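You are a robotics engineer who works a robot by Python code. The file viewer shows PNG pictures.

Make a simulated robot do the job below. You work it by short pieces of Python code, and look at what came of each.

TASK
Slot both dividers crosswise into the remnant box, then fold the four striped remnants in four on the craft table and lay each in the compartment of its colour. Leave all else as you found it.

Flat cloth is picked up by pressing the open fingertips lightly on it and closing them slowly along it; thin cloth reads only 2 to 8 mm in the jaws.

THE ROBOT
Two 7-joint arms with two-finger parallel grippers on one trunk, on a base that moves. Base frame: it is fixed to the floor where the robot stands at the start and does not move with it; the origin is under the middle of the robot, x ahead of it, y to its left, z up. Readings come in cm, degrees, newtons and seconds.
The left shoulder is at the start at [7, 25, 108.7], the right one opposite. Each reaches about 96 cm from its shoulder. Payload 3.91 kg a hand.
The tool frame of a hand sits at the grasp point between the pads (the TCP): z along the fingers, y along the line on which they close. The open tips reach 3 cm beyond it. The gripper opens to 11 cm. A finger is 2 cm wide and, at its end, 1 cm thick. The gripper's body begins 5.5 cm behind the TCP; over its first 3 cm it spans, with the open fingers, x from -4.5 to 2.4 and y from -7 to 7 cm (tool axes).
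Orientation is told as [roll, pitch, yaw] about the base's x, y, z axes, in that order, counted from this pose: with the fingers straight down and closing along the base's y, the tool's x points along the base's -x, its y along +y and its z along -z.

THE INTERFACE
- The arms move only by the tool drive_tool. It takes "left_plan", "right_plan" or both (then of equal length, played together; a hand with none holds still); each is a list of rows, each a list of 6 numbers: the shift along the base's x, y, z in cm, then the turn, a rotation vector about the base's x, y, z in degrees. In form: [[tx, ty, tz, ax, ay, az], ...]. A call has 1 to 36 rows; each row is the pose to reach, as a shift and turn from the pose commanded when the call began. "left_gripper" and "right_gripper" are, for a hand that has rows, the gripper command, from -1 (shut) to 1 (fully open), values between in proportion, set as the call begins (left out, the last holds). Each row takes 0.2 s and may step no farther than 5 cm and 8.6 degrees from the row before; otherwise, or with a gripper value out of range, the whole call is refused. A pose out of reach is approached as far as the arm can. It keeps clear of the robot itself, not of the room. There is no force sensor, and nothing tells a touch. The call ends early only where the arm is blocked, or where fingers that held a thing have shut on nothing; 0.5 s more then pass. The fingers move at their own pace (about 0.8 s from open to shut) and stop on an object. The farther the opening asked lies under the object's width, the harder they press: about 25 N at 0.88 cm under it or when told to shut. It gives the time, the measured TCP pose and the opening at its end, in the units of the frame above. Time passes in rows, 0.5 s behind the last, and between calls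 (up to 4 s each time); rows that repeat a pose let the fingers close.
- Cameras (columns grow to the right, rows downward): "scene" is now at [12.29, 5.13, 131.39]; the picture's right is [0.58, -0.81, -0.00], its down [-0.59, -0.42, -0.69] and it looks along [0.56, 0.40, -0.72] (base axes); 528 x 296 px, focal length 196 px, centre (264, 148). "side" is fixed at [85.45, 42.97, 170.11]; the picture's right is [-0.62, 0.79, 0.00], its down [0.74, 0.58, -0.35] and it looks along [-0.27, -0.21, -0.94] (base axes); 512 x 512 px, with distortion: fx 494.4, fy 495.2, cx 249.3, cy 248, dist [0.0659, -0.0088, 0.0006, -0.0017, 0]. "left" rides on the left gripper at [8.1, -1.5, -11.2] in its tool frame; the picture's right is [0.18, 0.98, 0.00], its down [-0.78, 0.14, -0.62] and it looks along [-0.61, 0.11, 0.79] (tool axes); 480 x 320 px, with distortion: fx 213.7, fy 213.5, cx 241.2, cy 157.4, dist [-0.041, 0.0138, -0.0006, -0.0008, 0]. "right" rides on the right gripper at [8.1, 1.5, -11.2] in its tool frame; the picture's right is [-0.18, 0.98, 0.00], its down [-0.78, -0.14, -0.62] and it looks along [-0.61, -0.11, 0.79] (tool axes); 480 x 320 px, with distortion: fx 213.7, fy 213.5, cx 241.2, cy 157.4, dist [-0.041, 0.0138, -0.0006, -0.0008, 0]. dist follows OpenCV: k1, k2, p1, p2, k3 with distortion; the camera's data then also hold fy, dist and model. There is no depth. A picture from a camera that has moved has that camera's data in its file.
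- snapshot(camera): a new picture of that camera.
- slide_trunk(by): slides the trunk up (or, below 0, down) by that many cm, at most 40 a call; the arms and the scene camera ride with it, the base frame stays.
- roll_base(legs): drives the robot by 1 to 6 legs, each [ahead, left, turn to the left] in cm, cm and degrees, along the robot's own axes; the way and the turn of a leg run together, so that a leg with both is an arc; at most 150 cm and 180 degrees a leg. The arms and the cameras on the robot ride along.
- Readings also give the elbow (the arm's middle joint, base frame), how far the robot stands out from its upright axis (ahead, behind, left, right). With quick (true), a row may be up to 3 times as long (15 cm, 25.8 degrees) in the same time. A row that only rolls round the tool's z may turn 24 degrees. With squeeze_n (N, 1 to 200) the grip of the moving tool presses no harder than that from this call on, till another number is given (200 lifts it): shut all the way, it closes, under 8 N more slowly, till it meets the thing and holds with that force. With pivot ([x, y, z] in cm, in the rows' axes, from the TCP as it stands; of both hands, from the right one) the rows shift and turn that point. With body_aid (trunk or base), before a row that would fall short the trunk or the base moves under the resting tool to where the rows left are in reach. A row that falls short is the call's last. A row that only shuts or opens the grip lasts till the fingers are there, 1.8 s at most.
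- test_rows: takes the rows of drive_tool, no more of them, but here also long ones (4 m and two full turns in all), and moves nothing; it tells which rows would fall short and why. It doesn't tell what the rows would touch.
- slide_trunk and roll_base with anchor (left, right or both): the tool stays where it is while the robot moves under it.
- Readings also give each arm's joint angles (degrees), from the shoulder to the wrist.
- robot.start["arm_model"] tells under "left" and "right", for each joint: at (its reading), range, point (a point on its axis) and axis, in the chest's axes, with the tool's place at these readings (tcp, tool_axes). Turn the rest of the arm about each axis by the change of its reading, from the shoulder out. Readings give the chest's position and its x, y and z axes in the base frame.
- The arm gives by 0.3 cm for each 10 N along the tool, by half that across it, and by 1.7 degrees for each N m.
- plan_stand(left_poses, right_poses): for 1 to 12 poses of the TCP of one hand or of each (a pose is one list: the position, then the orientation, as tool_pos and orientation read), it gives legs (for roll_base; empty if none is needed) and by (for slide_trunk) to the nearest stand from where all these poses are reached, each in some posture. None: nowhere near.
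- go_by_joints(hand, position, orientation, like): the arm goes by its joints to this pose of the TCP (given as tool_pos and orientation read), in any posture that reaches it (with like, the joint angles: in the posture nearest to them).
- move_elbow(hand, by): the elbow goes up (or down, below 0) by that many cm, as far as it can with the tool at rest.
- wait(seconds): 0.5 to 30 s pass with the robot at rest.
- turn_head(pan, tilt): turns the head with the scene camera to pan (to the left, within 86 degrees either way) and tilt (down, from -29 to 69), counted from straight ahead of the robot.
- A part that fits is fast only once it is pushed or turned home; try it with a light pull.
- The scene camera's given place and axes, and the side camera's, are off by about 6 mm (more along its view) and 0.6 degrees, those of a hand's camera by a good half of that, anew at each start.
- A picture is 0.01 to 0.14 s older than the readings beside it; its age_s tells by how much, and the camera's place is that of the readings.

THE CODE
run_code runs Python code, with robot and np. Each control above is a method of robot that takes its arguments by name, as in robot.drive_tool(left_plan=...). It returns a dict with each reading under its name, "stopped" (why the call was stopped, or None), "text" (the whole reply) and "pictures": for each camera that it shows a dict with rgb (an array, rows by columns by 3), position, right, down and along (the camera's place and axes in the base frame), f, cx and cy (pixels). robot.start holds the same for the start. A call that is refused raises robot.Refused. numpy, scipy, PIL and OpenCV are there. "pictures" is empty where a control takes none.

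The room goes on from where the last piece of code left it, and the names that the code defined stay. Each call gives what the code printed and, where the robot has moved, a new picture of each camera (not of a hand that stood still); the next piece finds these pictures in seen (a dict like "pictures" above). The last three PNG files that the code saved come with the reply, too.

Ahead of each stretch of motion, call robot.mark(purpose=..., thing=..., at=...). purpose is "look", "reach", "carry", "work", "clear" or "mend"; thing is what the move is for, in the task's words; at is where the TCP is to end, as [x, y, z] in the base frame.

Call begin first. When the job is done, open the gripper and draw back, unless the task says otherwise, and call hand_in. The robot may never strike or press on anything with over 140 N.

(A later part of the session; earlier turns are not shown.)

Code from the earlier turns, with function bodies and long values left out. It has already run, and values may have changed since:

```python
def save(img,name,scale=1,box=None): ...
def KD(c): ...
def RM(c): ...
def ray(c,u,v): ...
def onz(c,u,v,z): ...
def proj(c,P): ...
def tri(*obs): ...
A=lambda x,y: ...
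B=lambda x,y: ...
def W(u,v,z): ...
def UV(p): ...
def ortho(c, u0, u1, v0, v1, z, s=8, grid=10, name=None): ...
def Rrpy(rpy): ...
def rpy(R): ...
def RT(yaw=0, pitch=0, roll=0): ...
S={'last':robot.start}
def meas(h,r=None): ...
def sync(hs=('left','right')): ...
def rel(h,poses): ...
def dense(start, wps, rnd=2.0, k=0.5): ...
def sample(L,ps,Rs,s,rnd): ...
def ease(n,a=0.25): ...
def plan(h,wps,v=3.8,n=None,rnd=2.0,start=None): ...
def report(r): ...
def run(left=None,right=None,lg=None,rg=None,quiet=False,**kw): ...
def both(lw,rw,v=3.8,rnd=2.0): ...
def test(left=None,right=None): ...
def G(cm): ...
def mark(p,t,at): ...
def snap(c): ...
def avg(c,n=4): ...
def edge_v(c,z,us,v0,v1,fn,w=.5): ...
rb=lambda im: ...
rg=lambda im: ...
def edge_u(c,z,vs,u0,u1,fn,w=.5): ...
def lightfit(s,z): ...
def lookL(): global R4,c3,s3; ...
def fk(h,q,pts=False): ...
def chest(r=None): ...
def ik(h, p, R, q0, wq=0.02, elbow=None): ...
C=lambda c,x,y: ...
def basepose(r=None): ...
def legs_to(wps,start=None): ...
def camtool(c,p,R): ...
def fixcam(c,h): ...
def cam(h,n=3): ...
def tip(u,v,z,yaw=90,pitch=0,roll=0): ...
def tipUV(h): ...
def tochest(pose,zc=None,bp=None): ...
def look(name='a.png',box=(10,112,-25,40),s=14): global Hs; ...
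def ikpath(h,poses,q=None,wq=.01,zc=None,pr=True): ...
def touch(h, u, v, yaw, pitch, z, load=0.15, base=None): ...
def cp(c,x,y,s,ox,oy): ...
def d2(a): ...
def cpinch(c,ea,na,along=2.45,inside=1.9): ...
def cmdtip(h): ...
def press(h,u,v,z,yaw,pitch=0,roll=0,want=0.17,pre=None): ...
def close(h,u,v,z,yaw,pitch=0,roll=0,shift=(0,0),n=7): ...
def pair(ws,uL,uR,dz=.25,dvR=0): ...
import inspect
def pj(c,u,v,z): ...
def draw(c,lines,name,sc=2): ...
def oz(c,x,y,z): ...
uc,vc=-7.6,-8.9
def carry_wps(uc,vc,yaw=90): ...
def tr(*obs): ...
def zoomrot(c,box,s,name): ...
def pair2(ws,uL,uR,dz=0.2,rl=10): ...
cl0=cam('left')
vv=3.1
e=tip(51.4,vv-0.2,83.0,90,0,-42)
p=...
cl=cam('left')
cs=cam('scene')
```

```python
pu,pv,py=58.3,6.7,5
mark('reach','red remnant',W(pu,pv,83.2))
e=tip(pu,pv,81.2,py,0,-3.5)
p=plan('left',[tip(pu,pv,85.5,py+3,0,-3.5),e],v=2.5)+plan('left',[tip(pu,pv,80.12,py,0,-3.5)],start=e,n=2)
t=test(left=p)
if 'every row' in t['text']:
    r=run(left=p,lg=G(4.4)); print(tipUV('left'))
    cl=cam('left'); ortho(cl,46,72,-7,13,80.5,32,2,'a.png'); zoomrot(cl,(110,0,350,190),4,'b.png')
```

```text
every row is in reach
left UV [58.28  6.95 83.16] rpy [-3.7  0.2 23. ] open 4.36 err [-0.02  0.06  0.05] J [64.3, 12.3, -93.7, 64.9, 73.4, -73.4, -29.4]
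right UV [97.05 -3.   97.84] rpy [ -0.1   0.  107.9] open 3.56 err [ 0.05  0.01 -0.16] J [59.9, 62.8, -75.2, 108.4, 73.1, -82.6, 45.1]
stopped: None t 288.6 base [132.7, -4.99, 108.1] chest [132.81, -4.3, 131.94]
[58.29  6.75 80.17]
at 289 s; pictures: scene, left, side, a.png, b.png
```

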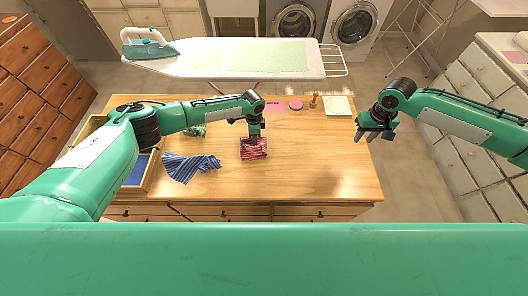

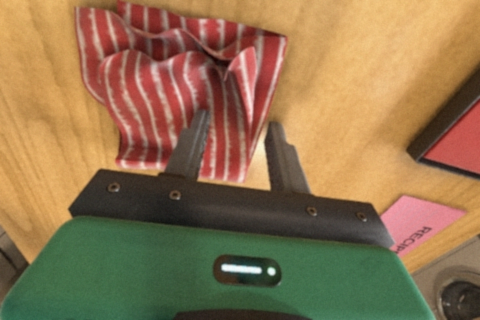

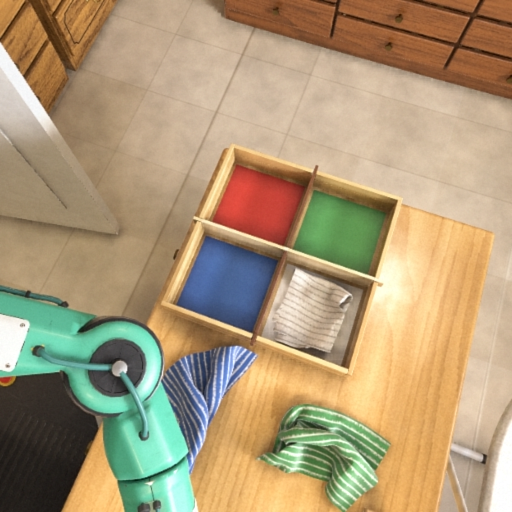

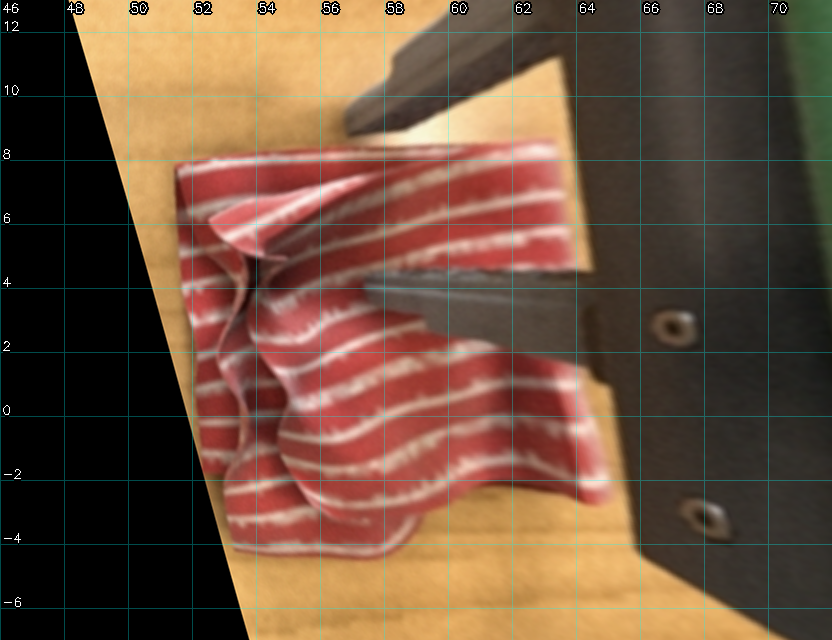

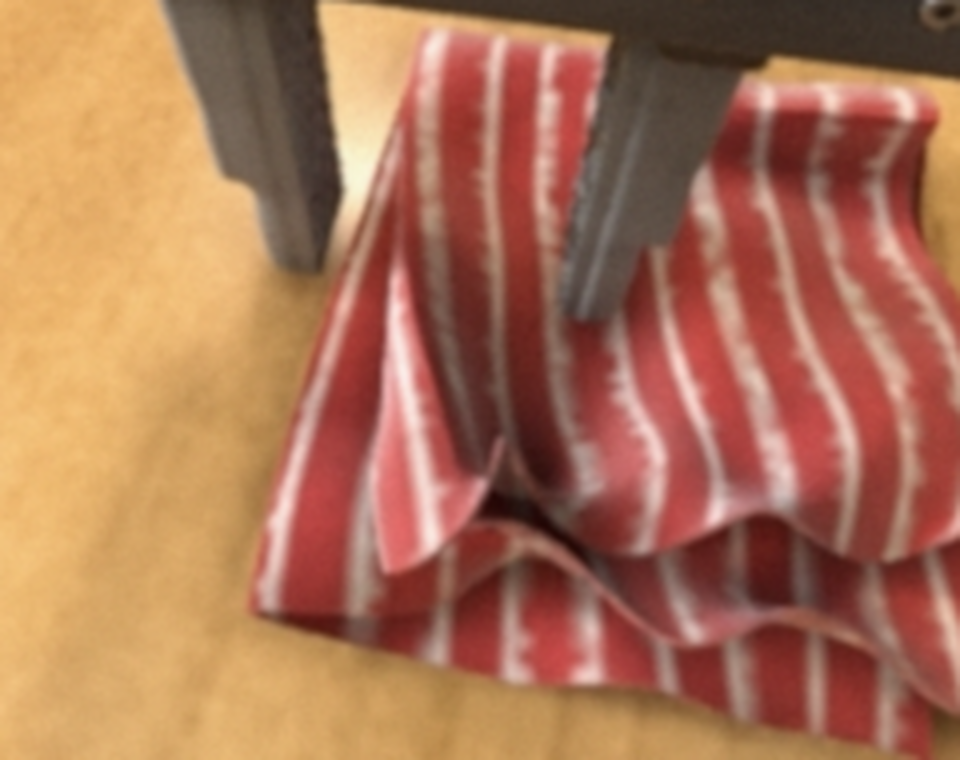

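```python
close('left',pu,pv,80.05,py,0,-3.0,shift=(0.17,-1.9))
print(tipUV('left'))
cl=cam('left'); ortho(cl,46,72,-7,13,80.5,32,2,'a.png'); zoomrot(cl,(110,0,350,190),4,'b.png')
```

```text
left opening 1.89 0.55
[58.42  4.93 80.51]
at 291 s; pictures: scene, left, side, a.png, b.png
```

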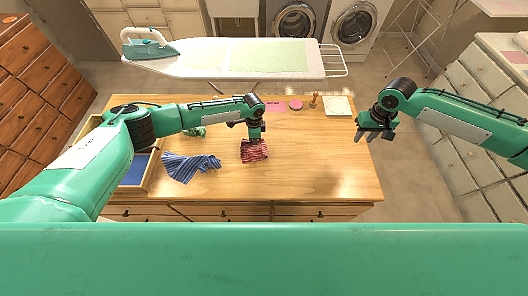

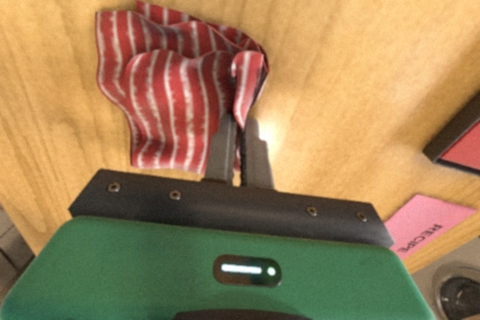

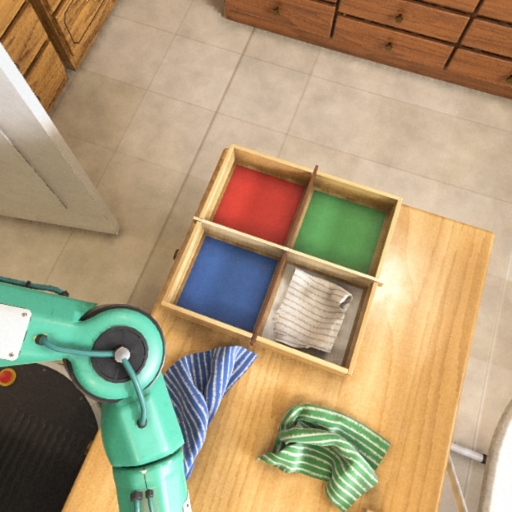

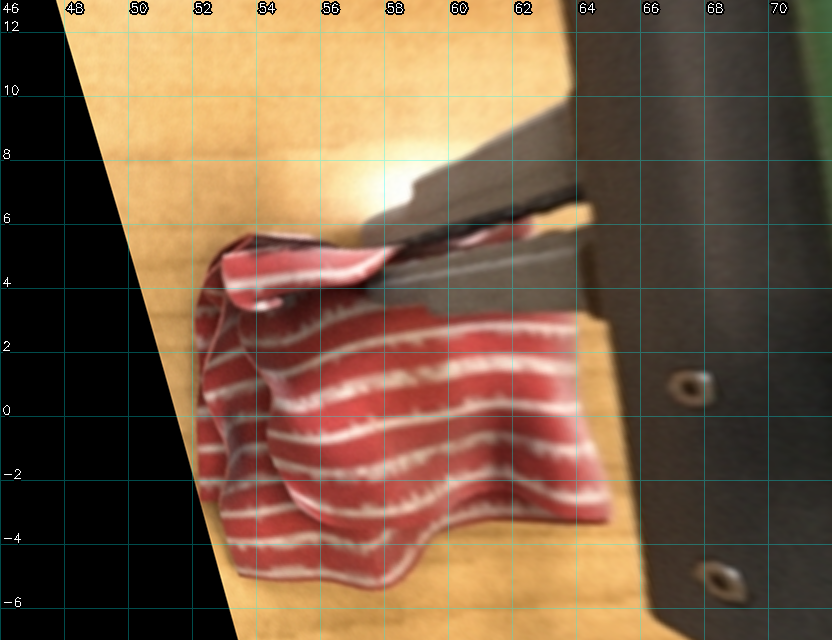

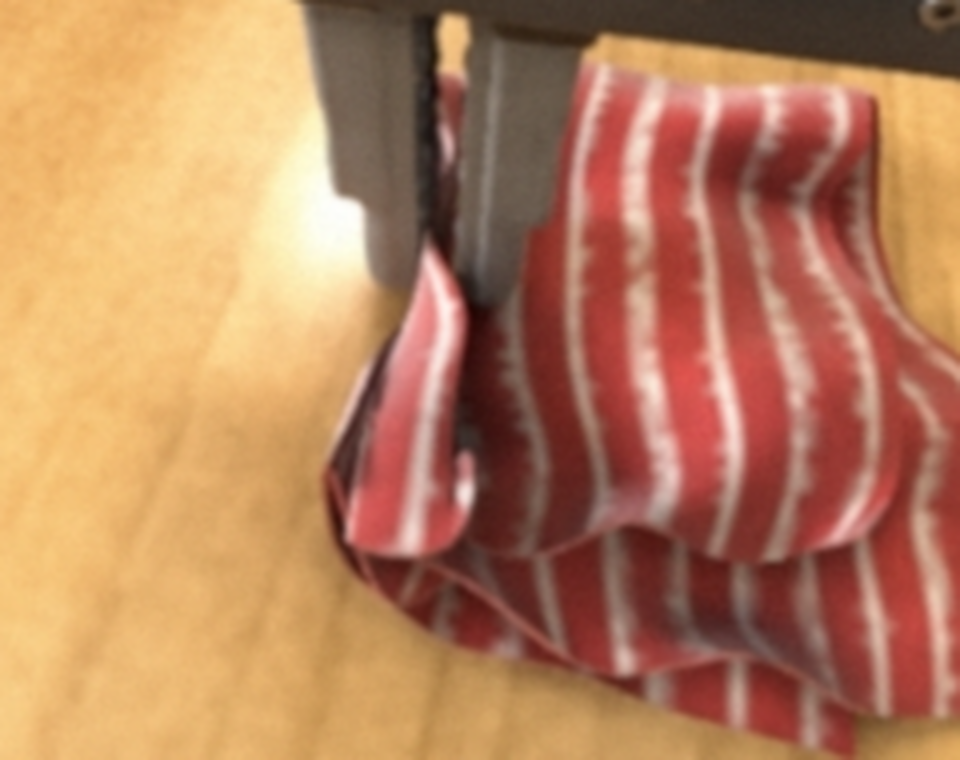

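```python
mark('carry','red remnant',W(uc+13,vc,96.6))
r=run(left=plan('left',[tip(58.4,4.4,83.5,5,0,-2),tip(58,1.8,88,10,0,0),tip(55,-1,93,30,0,0)],v=2.4))
cl=cam('left'); cs=cam('scene'); zoomrot(cl,(110,0,350,190),4,'a.png'); save(cs['rgb'],'b.png',8,(190,90,300,180))
```

```text
left UV [54.96 -1.   96.  ] rpy [ 0.1 -0.1 47.7] open 0.22 err [-0.04 -0.01  0.  ] J [69.6, 27.0, -89.0, 98.8, 70.4, -84.5, 12.2]
right UV [97.04 -3.   97.83] rpy [ -0.1   0.  107.9] open 3.56 err [ 0.04  0.01 -0.17] J [59.9, 62.8, -75.2, 108.3, 73.1, -82.5, 45.0]
stopped: None t 293.5 base [132.7, -4.99, 108.1] chest [132.79, -4.32, 131.97]
at 294 s; pictures: scene, left, side, a.png, b.png
```

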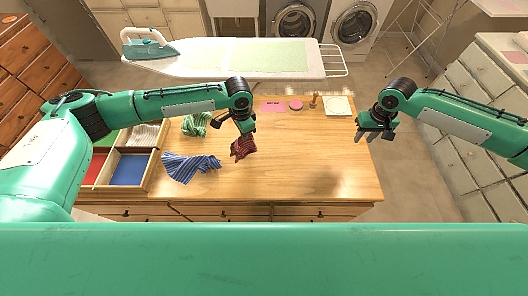

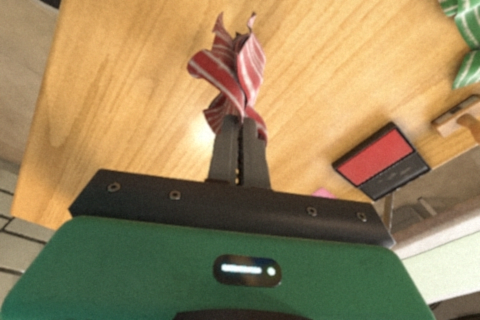

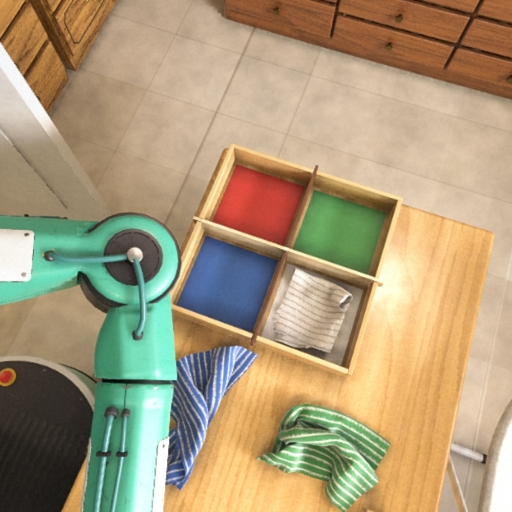

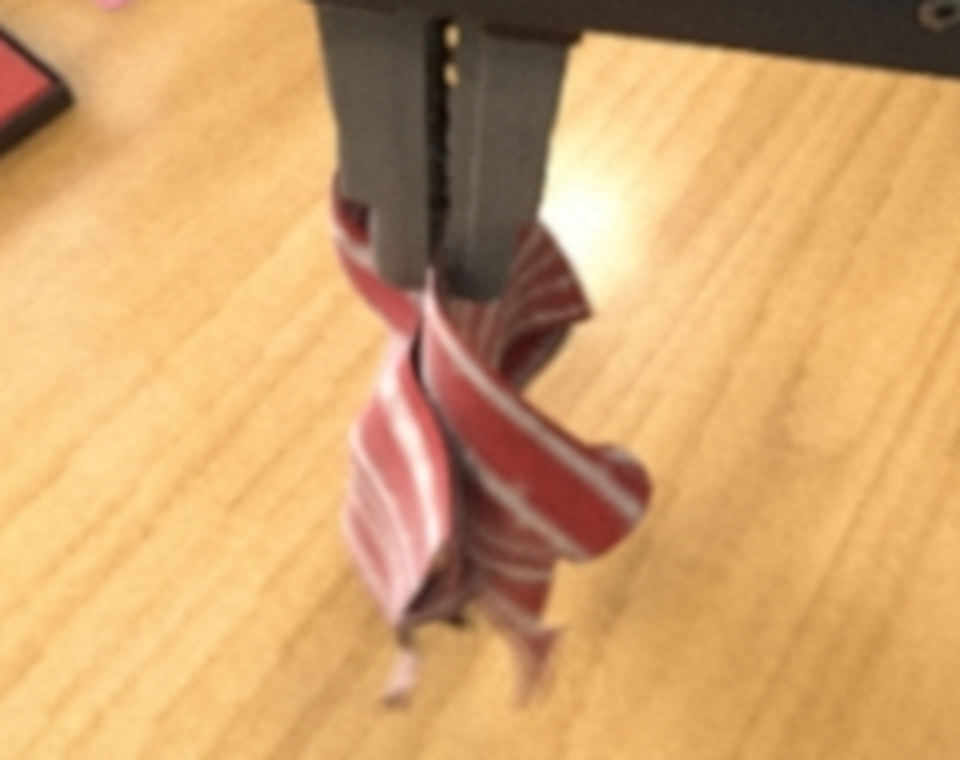

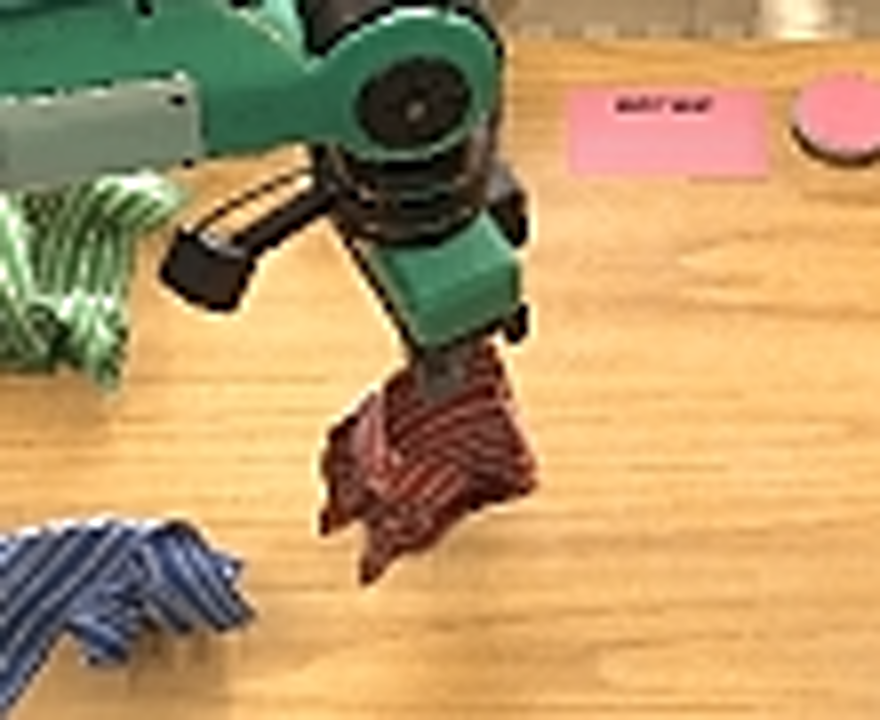

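```python
vc=-8.2
p=plan('left',[tip(50,-3,97,42),tip(35,-6,99,65),tip(18,-7.8,99,85),tip(uc+15,vc,96.5,90)],v=3.2)
t=test(left=p)
if 'every row' in t['text']:
    r=run(left=p)
    cl=cam('left'); cs=cam('scene'); cd=cam('side')
    zoomrot(cl,(110,0,400,190),3,'a.png'); save(cs['rgb'],'b.png',7,(40,90,180,210)); save(cd['rgb'],'c.png',4,(140,130,400,400))
```

```text
every row is in reach
left UV [ 7.44 -8.17 99.46] rpy [  0.2   0.1 107.6] open 0.22 err [ 0.03  0.04 -0.04] J [63.6, 82.9, -81.1, 102.2, 82.7, -73.9, 19.7]
right UV [96.91 -3.   97.87] rpy [ -0.1   0.  107.9] open 3.56 err [-0.08 -0.03 -0.13] J [59.9, 62.7, -75.2, 108.1, 73.2, -82.6, 45.0]
stopped: None t 298.9 base [132.7, -4.99, 108.1] chest [132.61, -4.46, 131.93]
at 299 s; pictures: scene, left, side, a.png, b.png, c.png
```

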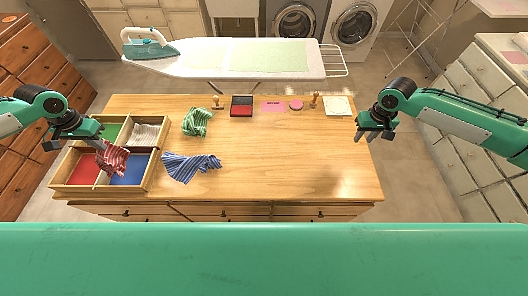

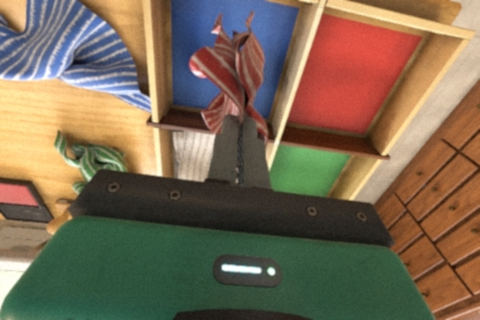

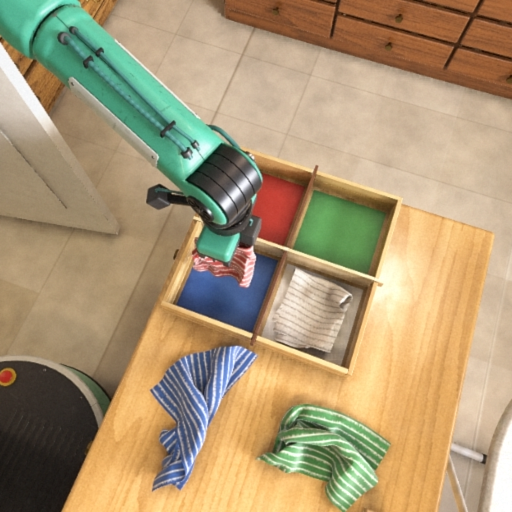

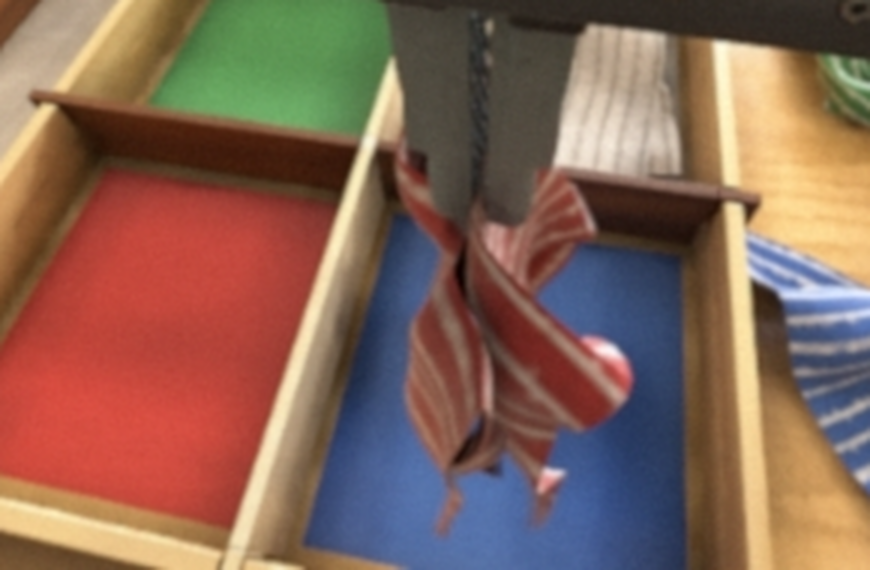

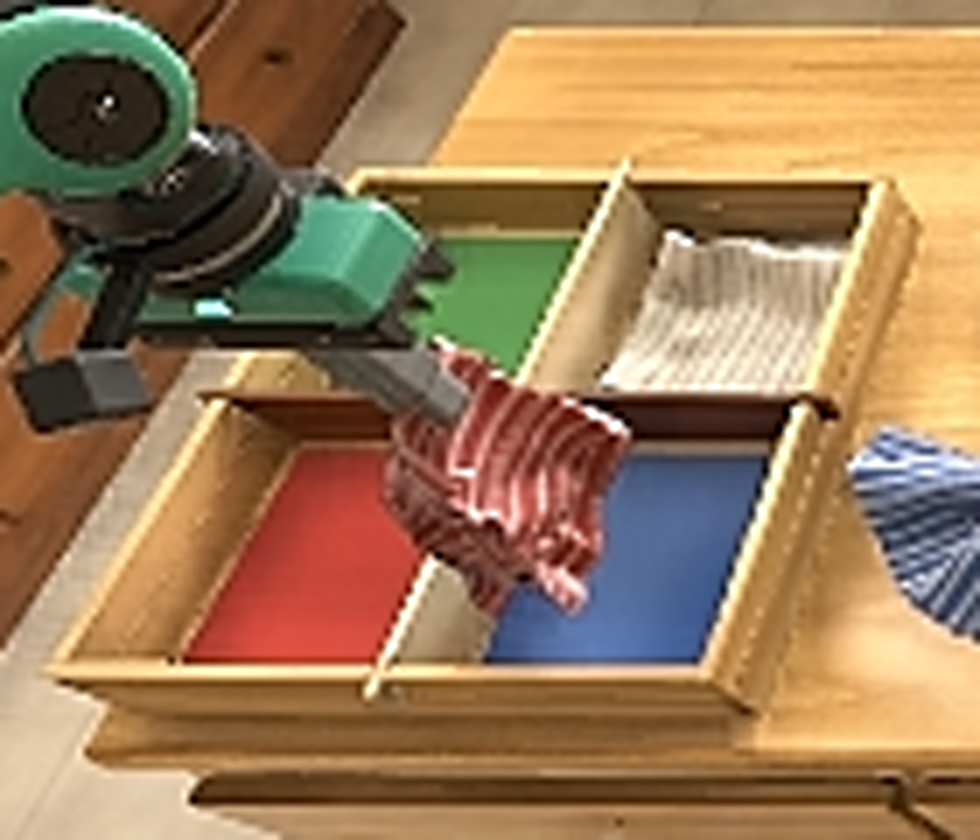

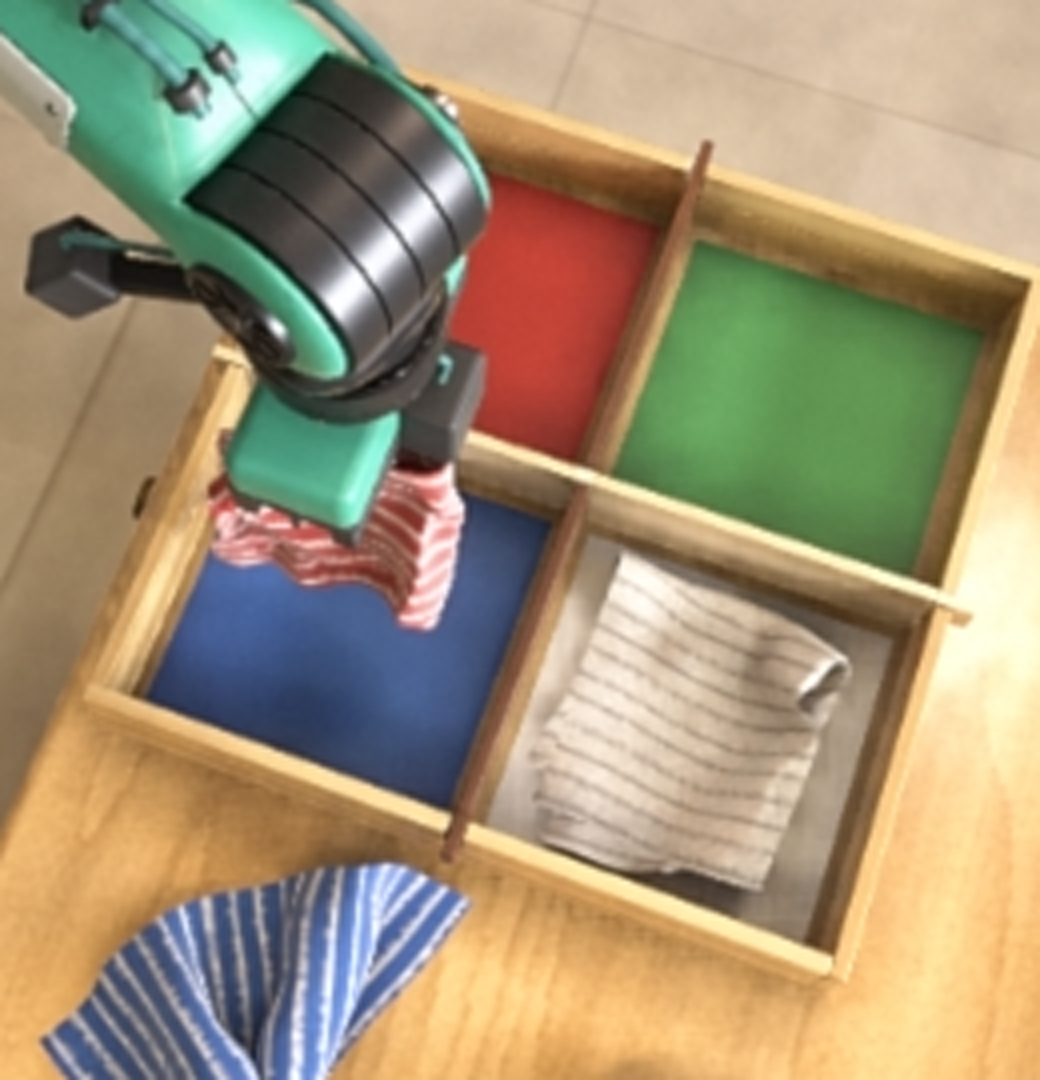

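```python
print(tr((cl,252,13),(cs,110,177)), tr((cl,218,17),(cs,122.6,176.7)), tr((cl,203,112),(cs,129.7,151.7),(cd,246,286)), tr((cl,267,140),(cs,102.5,138.5)))
ortho(cl,-20,20,-20,5,85.45,24,2,'a.png')
```

```text
(array([  7.51, -15.3 ,  89.14]), [0.05, 0.05]) (array([ 10.42, -14.35,  87.24]), [0.04, 0.04]) (array([10.35, -4.55, 88.48]), [0.79, 0.17, 0.68]) (array([ 4.65, -5.11, 95.44]), [1.61, 1.61])
at 299 s; pictures: a.png
```

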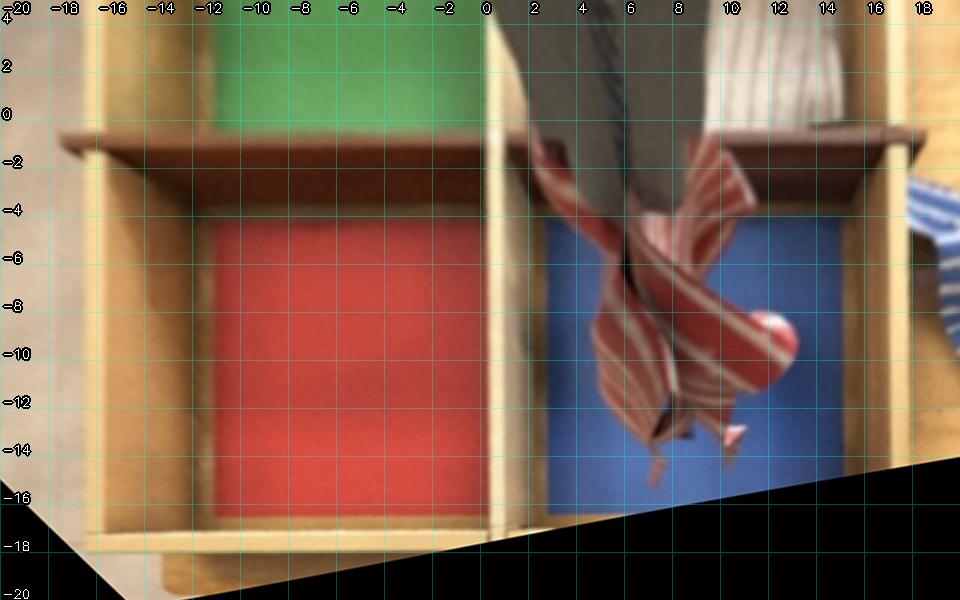

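```python
uc,vc=-7.7,-7.8
mark('carry','red remnant',W(uc-4.4,vc,85.2))
p=plan('left',[tip(uc+12.5,vc,92.6),tip(uc+5.8,vc,90.4,90,0,-12),tip(uc+0.3,vc,87.3,90,0,-15),tip(uc-2.7,vc,84.2,90,0,-10),tip(uc-4.2,vc,82.6,90,0,-6)],v=2.0)
t=test(left=p)
if 'every row' in t['text']:
    r=run(left=p)
    cl=cam('left'); cs=cam('scene'); cd=cam('side')
    zoomrot(cl,(40,0,330,190),3,'a.png'); save(cs['rgb'],'b.png',7,(20,100,160,210)); save(cd['rgb'],'c.png',4,(140,110,400,300))
```

```text
every row is in reach
left UV [-12.29  -7.76  85.56] rpy [ -6.    0.  107.8] open 0.22 err [-0.09  0.01 -0.02] J [54.0, 71.4, -86.1, 53.0, 106.6, -61.4, -25.2]
right UV [96.89 -3.   97.88] rpy [ -0.2   0.  107.9] open 3.56 err [-0.1  -0.04 -0.12] J [60.0, 62.8, -75.2, 108.2, 73.3, -82.7, 45.0]
stopped: None t 303.0 base [132.7, -4.99, 108.1] chest [132.59, -4.46, 131.81]
at 303 s; pictures: scene, left, side, a.png, b.png, c.png
```

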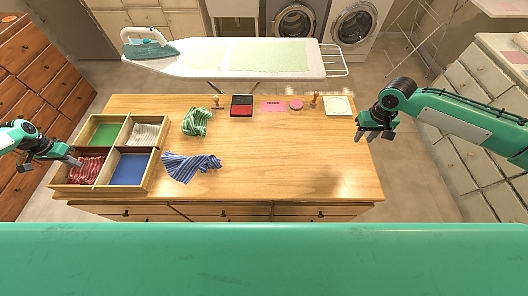

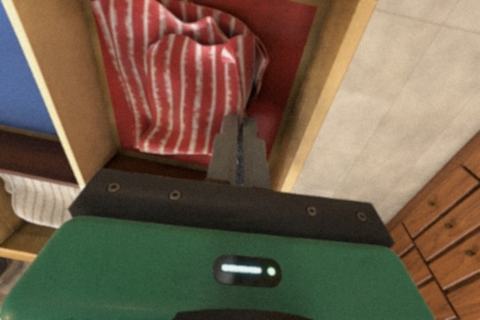

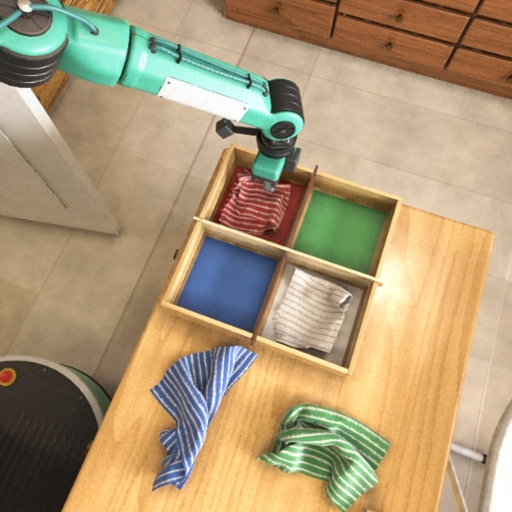

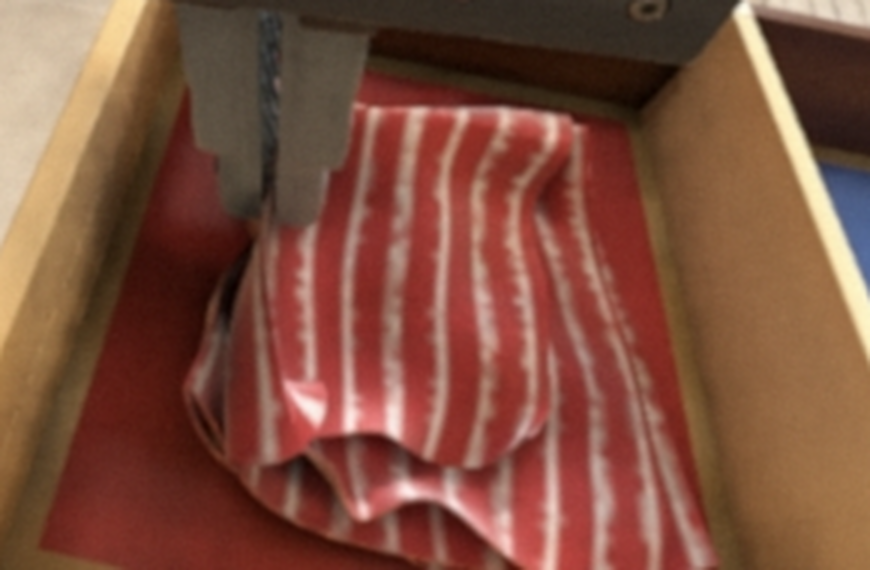

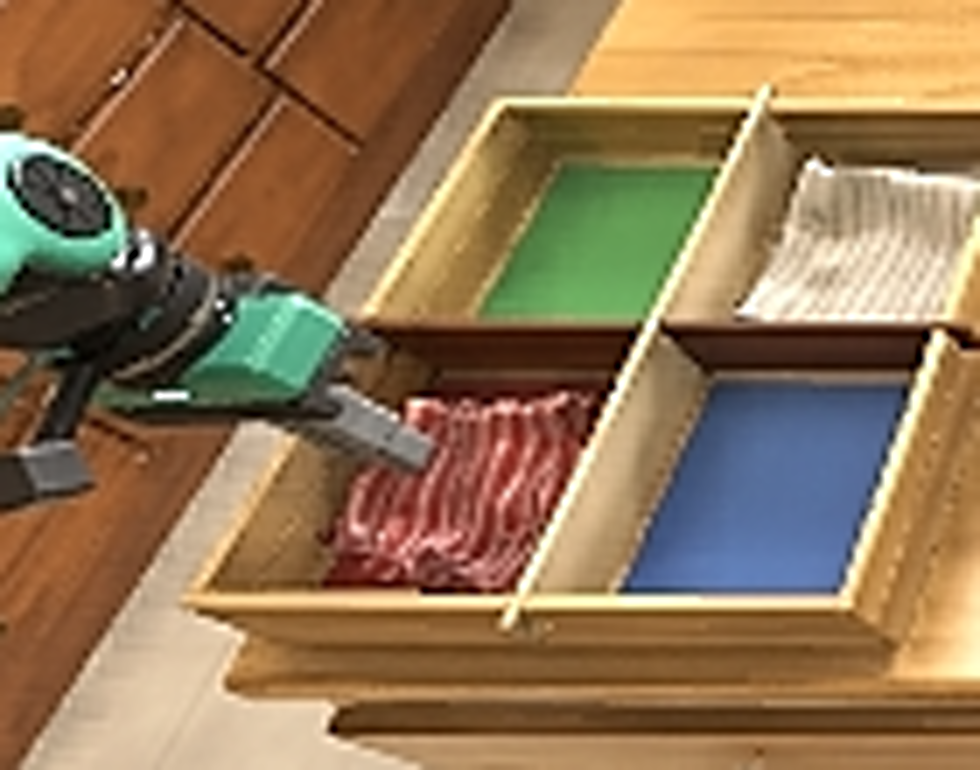

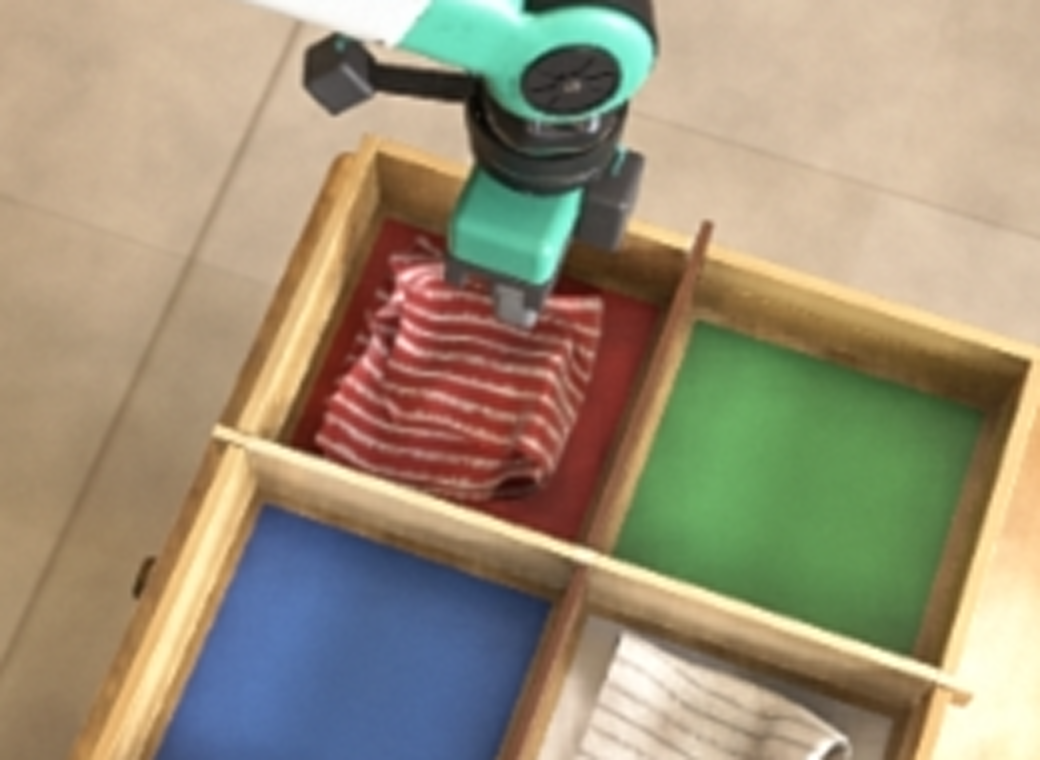

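```python
mark('clear','red remnant',W(uc-3,vc,95))
r=run(left=plan('left',[tip(uc-4.3,vc,82.4,90,0,-2)],n=2),lg=G(1.6),quiet=True)
r=run(left=plan('left',[tip(uc-4.5,vc,87,90,0,0),tip(uc-1,vc,92,90,0,0)],v=2.6))
cl=cam('left'); cs=cam('scene'); cd=cam('side')
ortho(cl,-18,3,-19,2,81.2,40,2,'a.png'); ortho(cd,12,52,-20,32,80.4,18,5,'b.png'); ortho(cs,12,52,-20,32,80.4,18,5,'c.png')
```

```text
left UV [-8.73 -7.79 95.04] rpy [ -0.1   0.2 107.8] open 1.61 err [-0.03 -0.    0.04] J [61.6, 81.4, -83.8, 75.0, 91.8, -67.7, -7.3]
right UV [96.9  -3.01 97.88] rpy [ -0.2   0.  107.9] open 3.56 err [-0.09 -0.04 -0.12] J [60.0, 62.8, -75.2, 108.2, 73.3, -82.7, 45.0]
stopped: None t 305.3 base [132.7, -4.99, 108.1] chest [132.62, -4.48, 131.81]
at 305 s; pictures: scene, left, side, a.png, b.png, c.png
```

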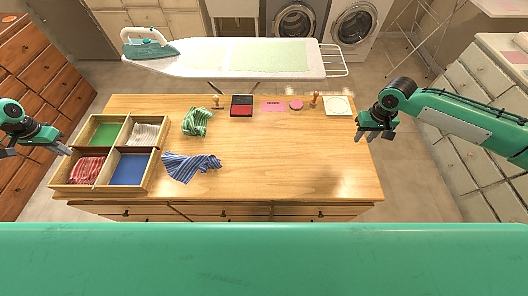

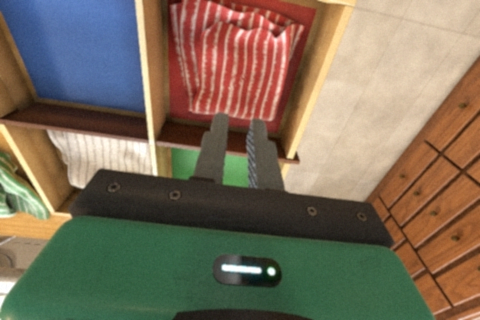

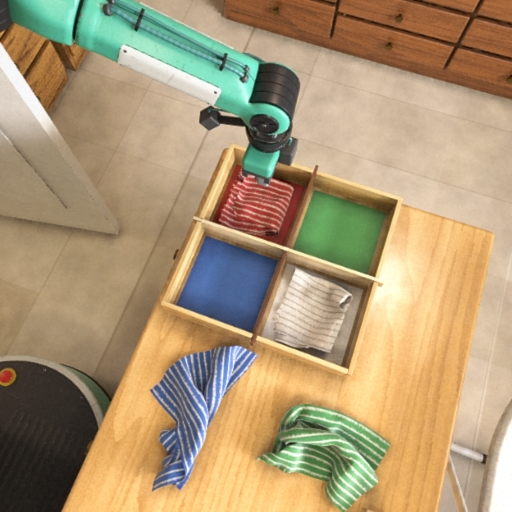

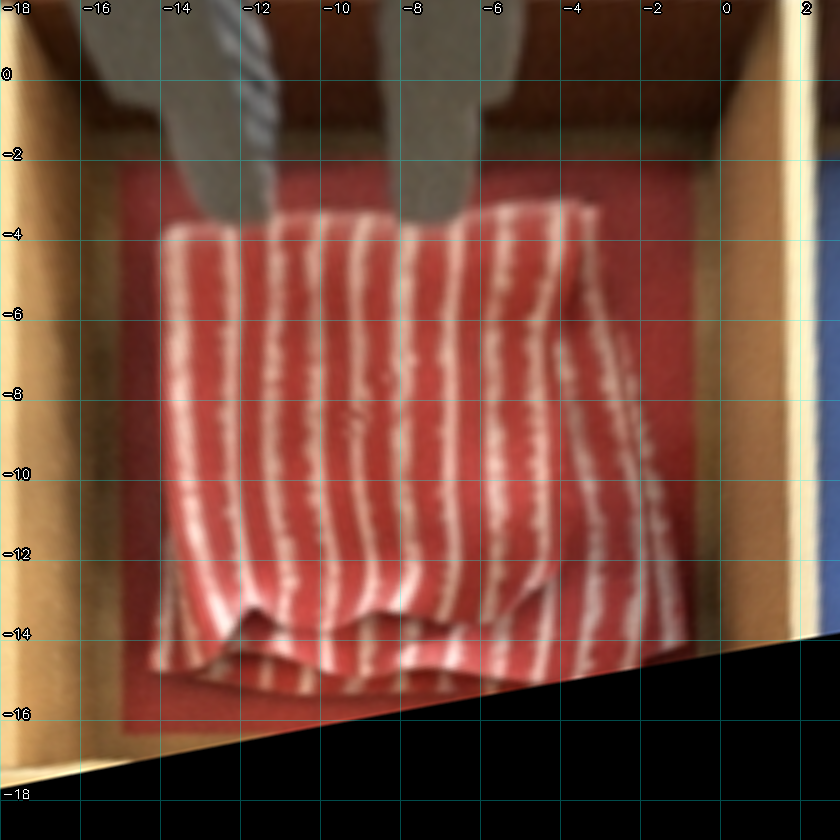

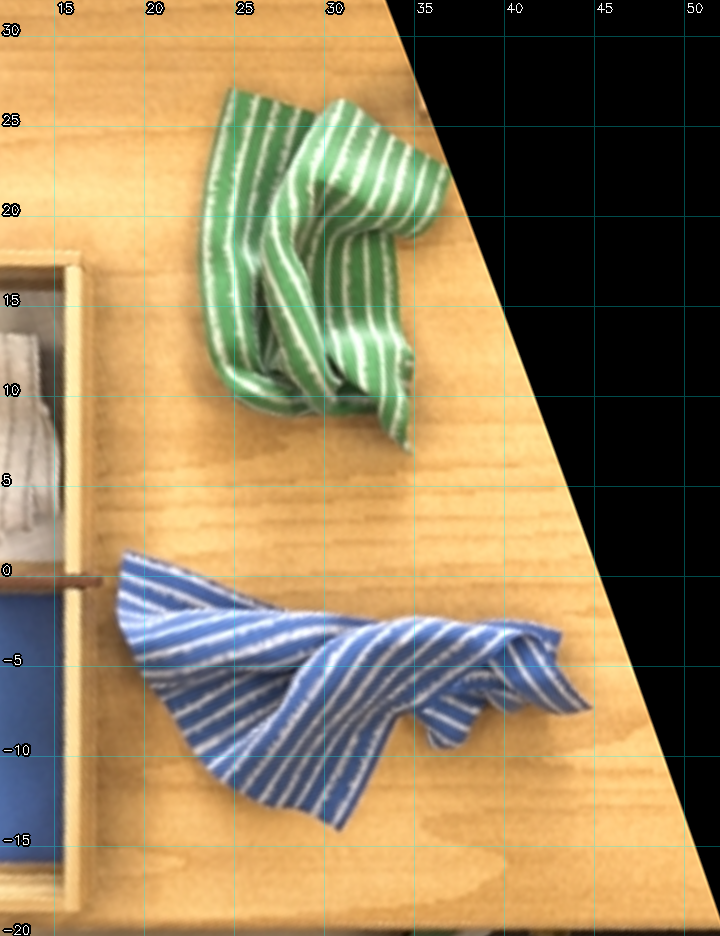

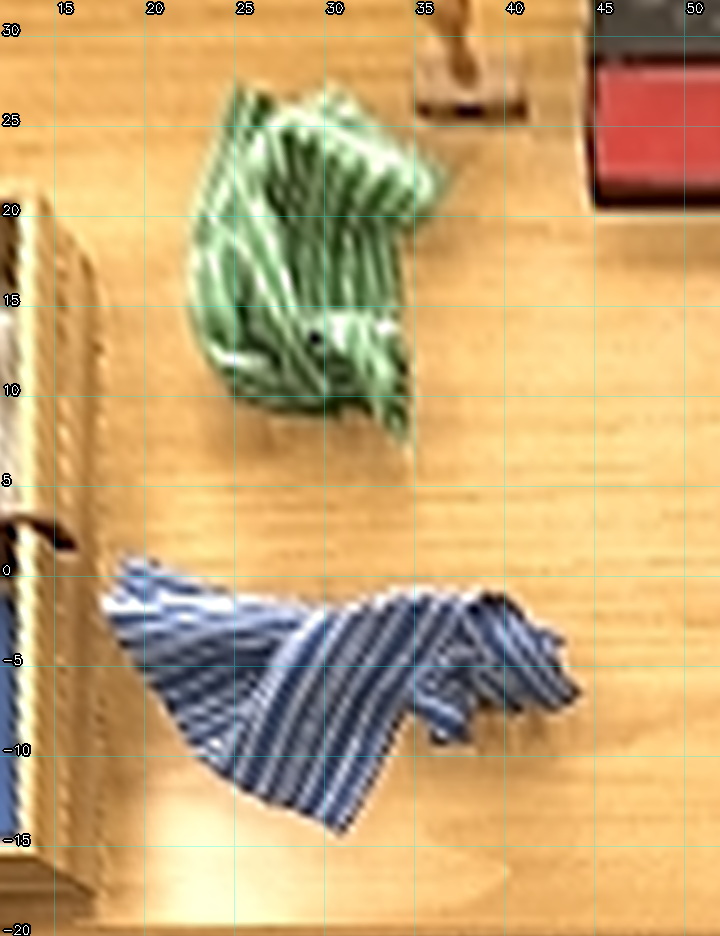

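```python
cd=cam('side',6)
ortho(cd,15,48,-17,5,80.4,30,2,'a.png')
print(basepose())
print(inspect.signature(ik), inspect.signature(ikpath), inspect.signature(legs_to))
t=test(left=plan('left',[tip(5,-5,93),tip(21,-1.5,88,20,10),tip(21,-1.5,80.4,0,13,-8)],v=4.5))
t=test(right=plan('right',[tip(60,-8,93),tip(31,-11.5,88,75,10),tip(29.5,-11.5,80.4,70,13,8)],v=4.5))
```

```text
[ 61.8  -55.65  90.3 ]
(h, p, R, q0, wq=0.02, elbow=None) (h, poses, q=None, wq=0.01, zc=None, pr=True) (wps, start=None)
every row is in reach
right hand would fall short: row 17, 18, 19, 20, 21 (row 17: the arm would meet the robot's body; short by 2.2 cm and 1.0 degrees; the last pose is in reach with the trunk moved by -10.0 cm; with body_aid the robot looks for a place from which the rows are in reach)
at 305 s; pictures: scene, side, a.png
```

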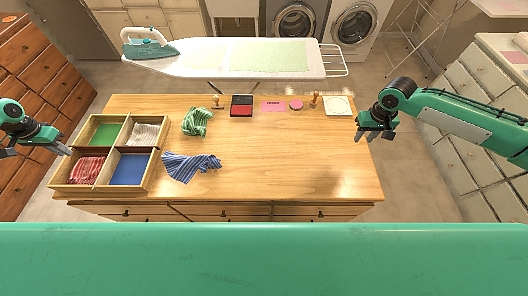

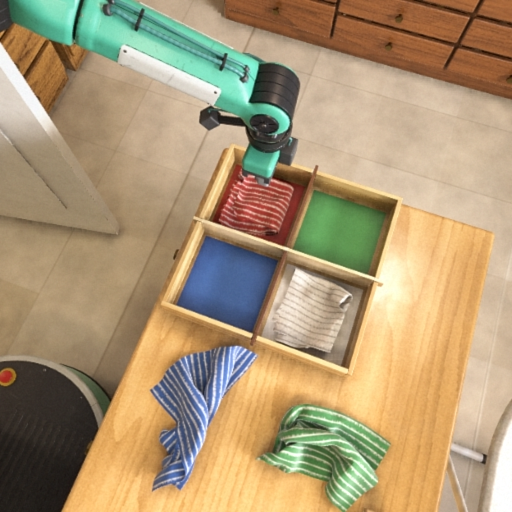

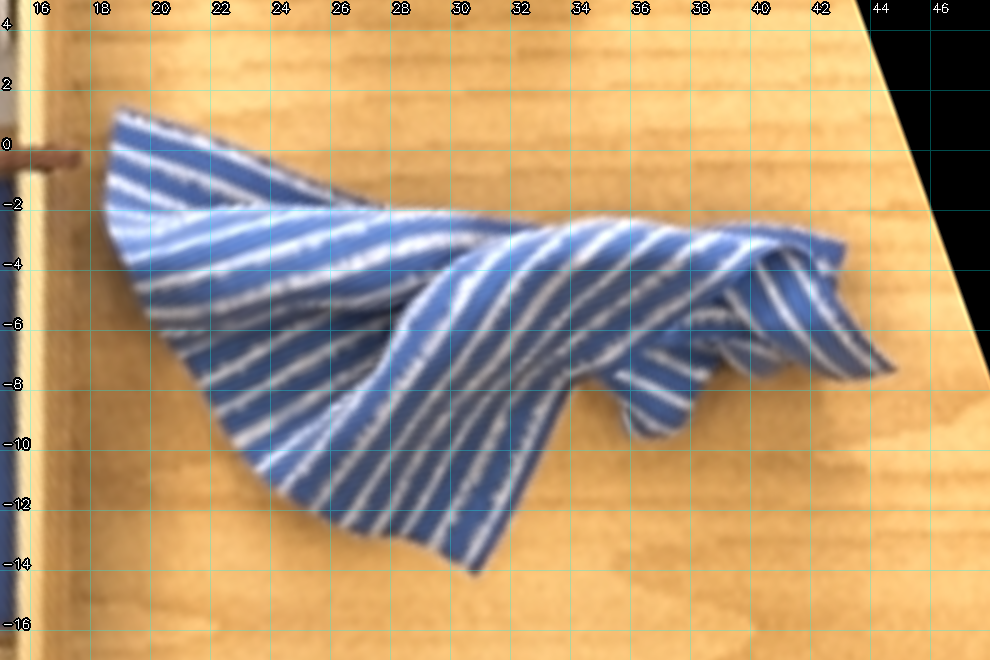

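```python
print({k:v for k,v in S['last'].items() if 'elbow' in k.lower()} or [k for k in S['last'].keys()])
mark('reach','blue remnant',W(20.5,0,95))
l,rr=both([tip(3,-5,94,65,4),tip(20.5,-0.5,91,10,10,-8)],[tip(80,-6,95,85,4),tip(57,-11,92,70,10,10)],v=4.2)
t=test(left=l,right=rr)
if 'every row' in t['text']:
    r=run(left=l,right=rr,lg=G(3.5),rg=G(3.5))
    print(legs_to([(42,-55.5,90)]))
```

```text
{'left_elbow': [67.4, -11.4, 128.18], 'right_elbow': [181.9, 37.1, 122.3]}
every row is in reach
left UV [20.88  0.05 93.9 ] rpy [-8.  10.  27.9] open 3.52 err [-0.06  0.03 -0.03] J [69.8, 56.9, -90.3, 91.8, 76.9, -85.8, -42.5]
right UV [ 57.68 -10.69  94.84] rpy [10.  10.1 88. ] open 3.56 err [ 0.02  0.02 -0.07] J [53.9, 19.2, -77.5, 105.2, 64.8, -85.9, 101.1]
stopped: None t 308.8 base [132.7, -4.99, 108.1] chest [132.5, -4.4, 131.9]
[[0.2, 19.8, -0.3]]
at 309 s; pictures: scene, right, left, side
```

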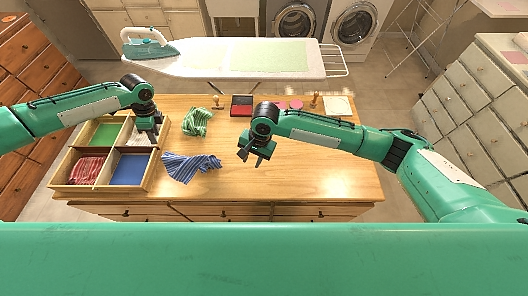

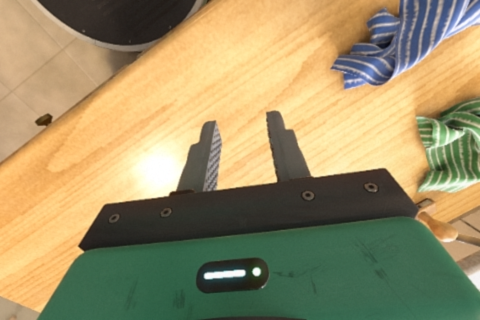

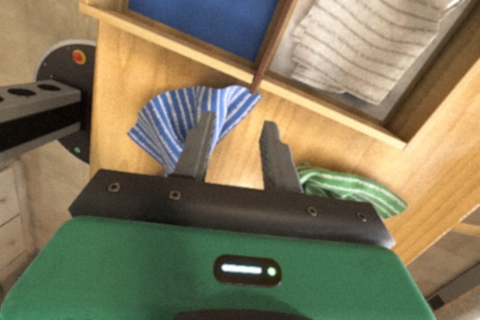

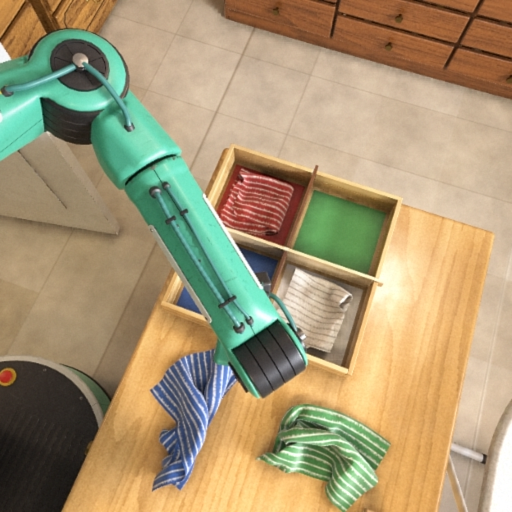

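```python
print(UV(np.array([67.4,-11.4,128.2])), UV(np.array(S['last']['left_elbow'])), UV(np.array(S['last']['right_elbow'])), oz(cd,118,233,0), oz(cd,0,216,0))
mark('reach','blue remnant',W(37,-11,95))
r=robot.roll_base(legs=legs_to([(42,-55.5,90)]),anchor='left'); S['last']=r; sync()
print(r['stopped'], basepose(), tipUV('left'), tipUV('right'), UV(np.array(r['left_elbow'])))
cl=cam('left'); cr=cam('right')
ortho(cl,15,48,-17,5,80.3,30,2,'a.png'); ortho(cr,15,48,-17,5,80.3,30,2,'b.png')
```

```text
[ -2.34 -41.79 128.2 ] [  4.35 -26.8  123.79] [ 98.07 -16.99 109.59] [-16.36 -64.7    0.  ] [  -7.63 -107.89    0.  ]
None [ 42.36 -55.34  90.1 ] [20.45 -0.57 90.98] [ 37.55 -10.91  91.93] [ -5.96 -18.06 120.71]
at 313 s; pictures: scene, right, side, a.png, b.png
```

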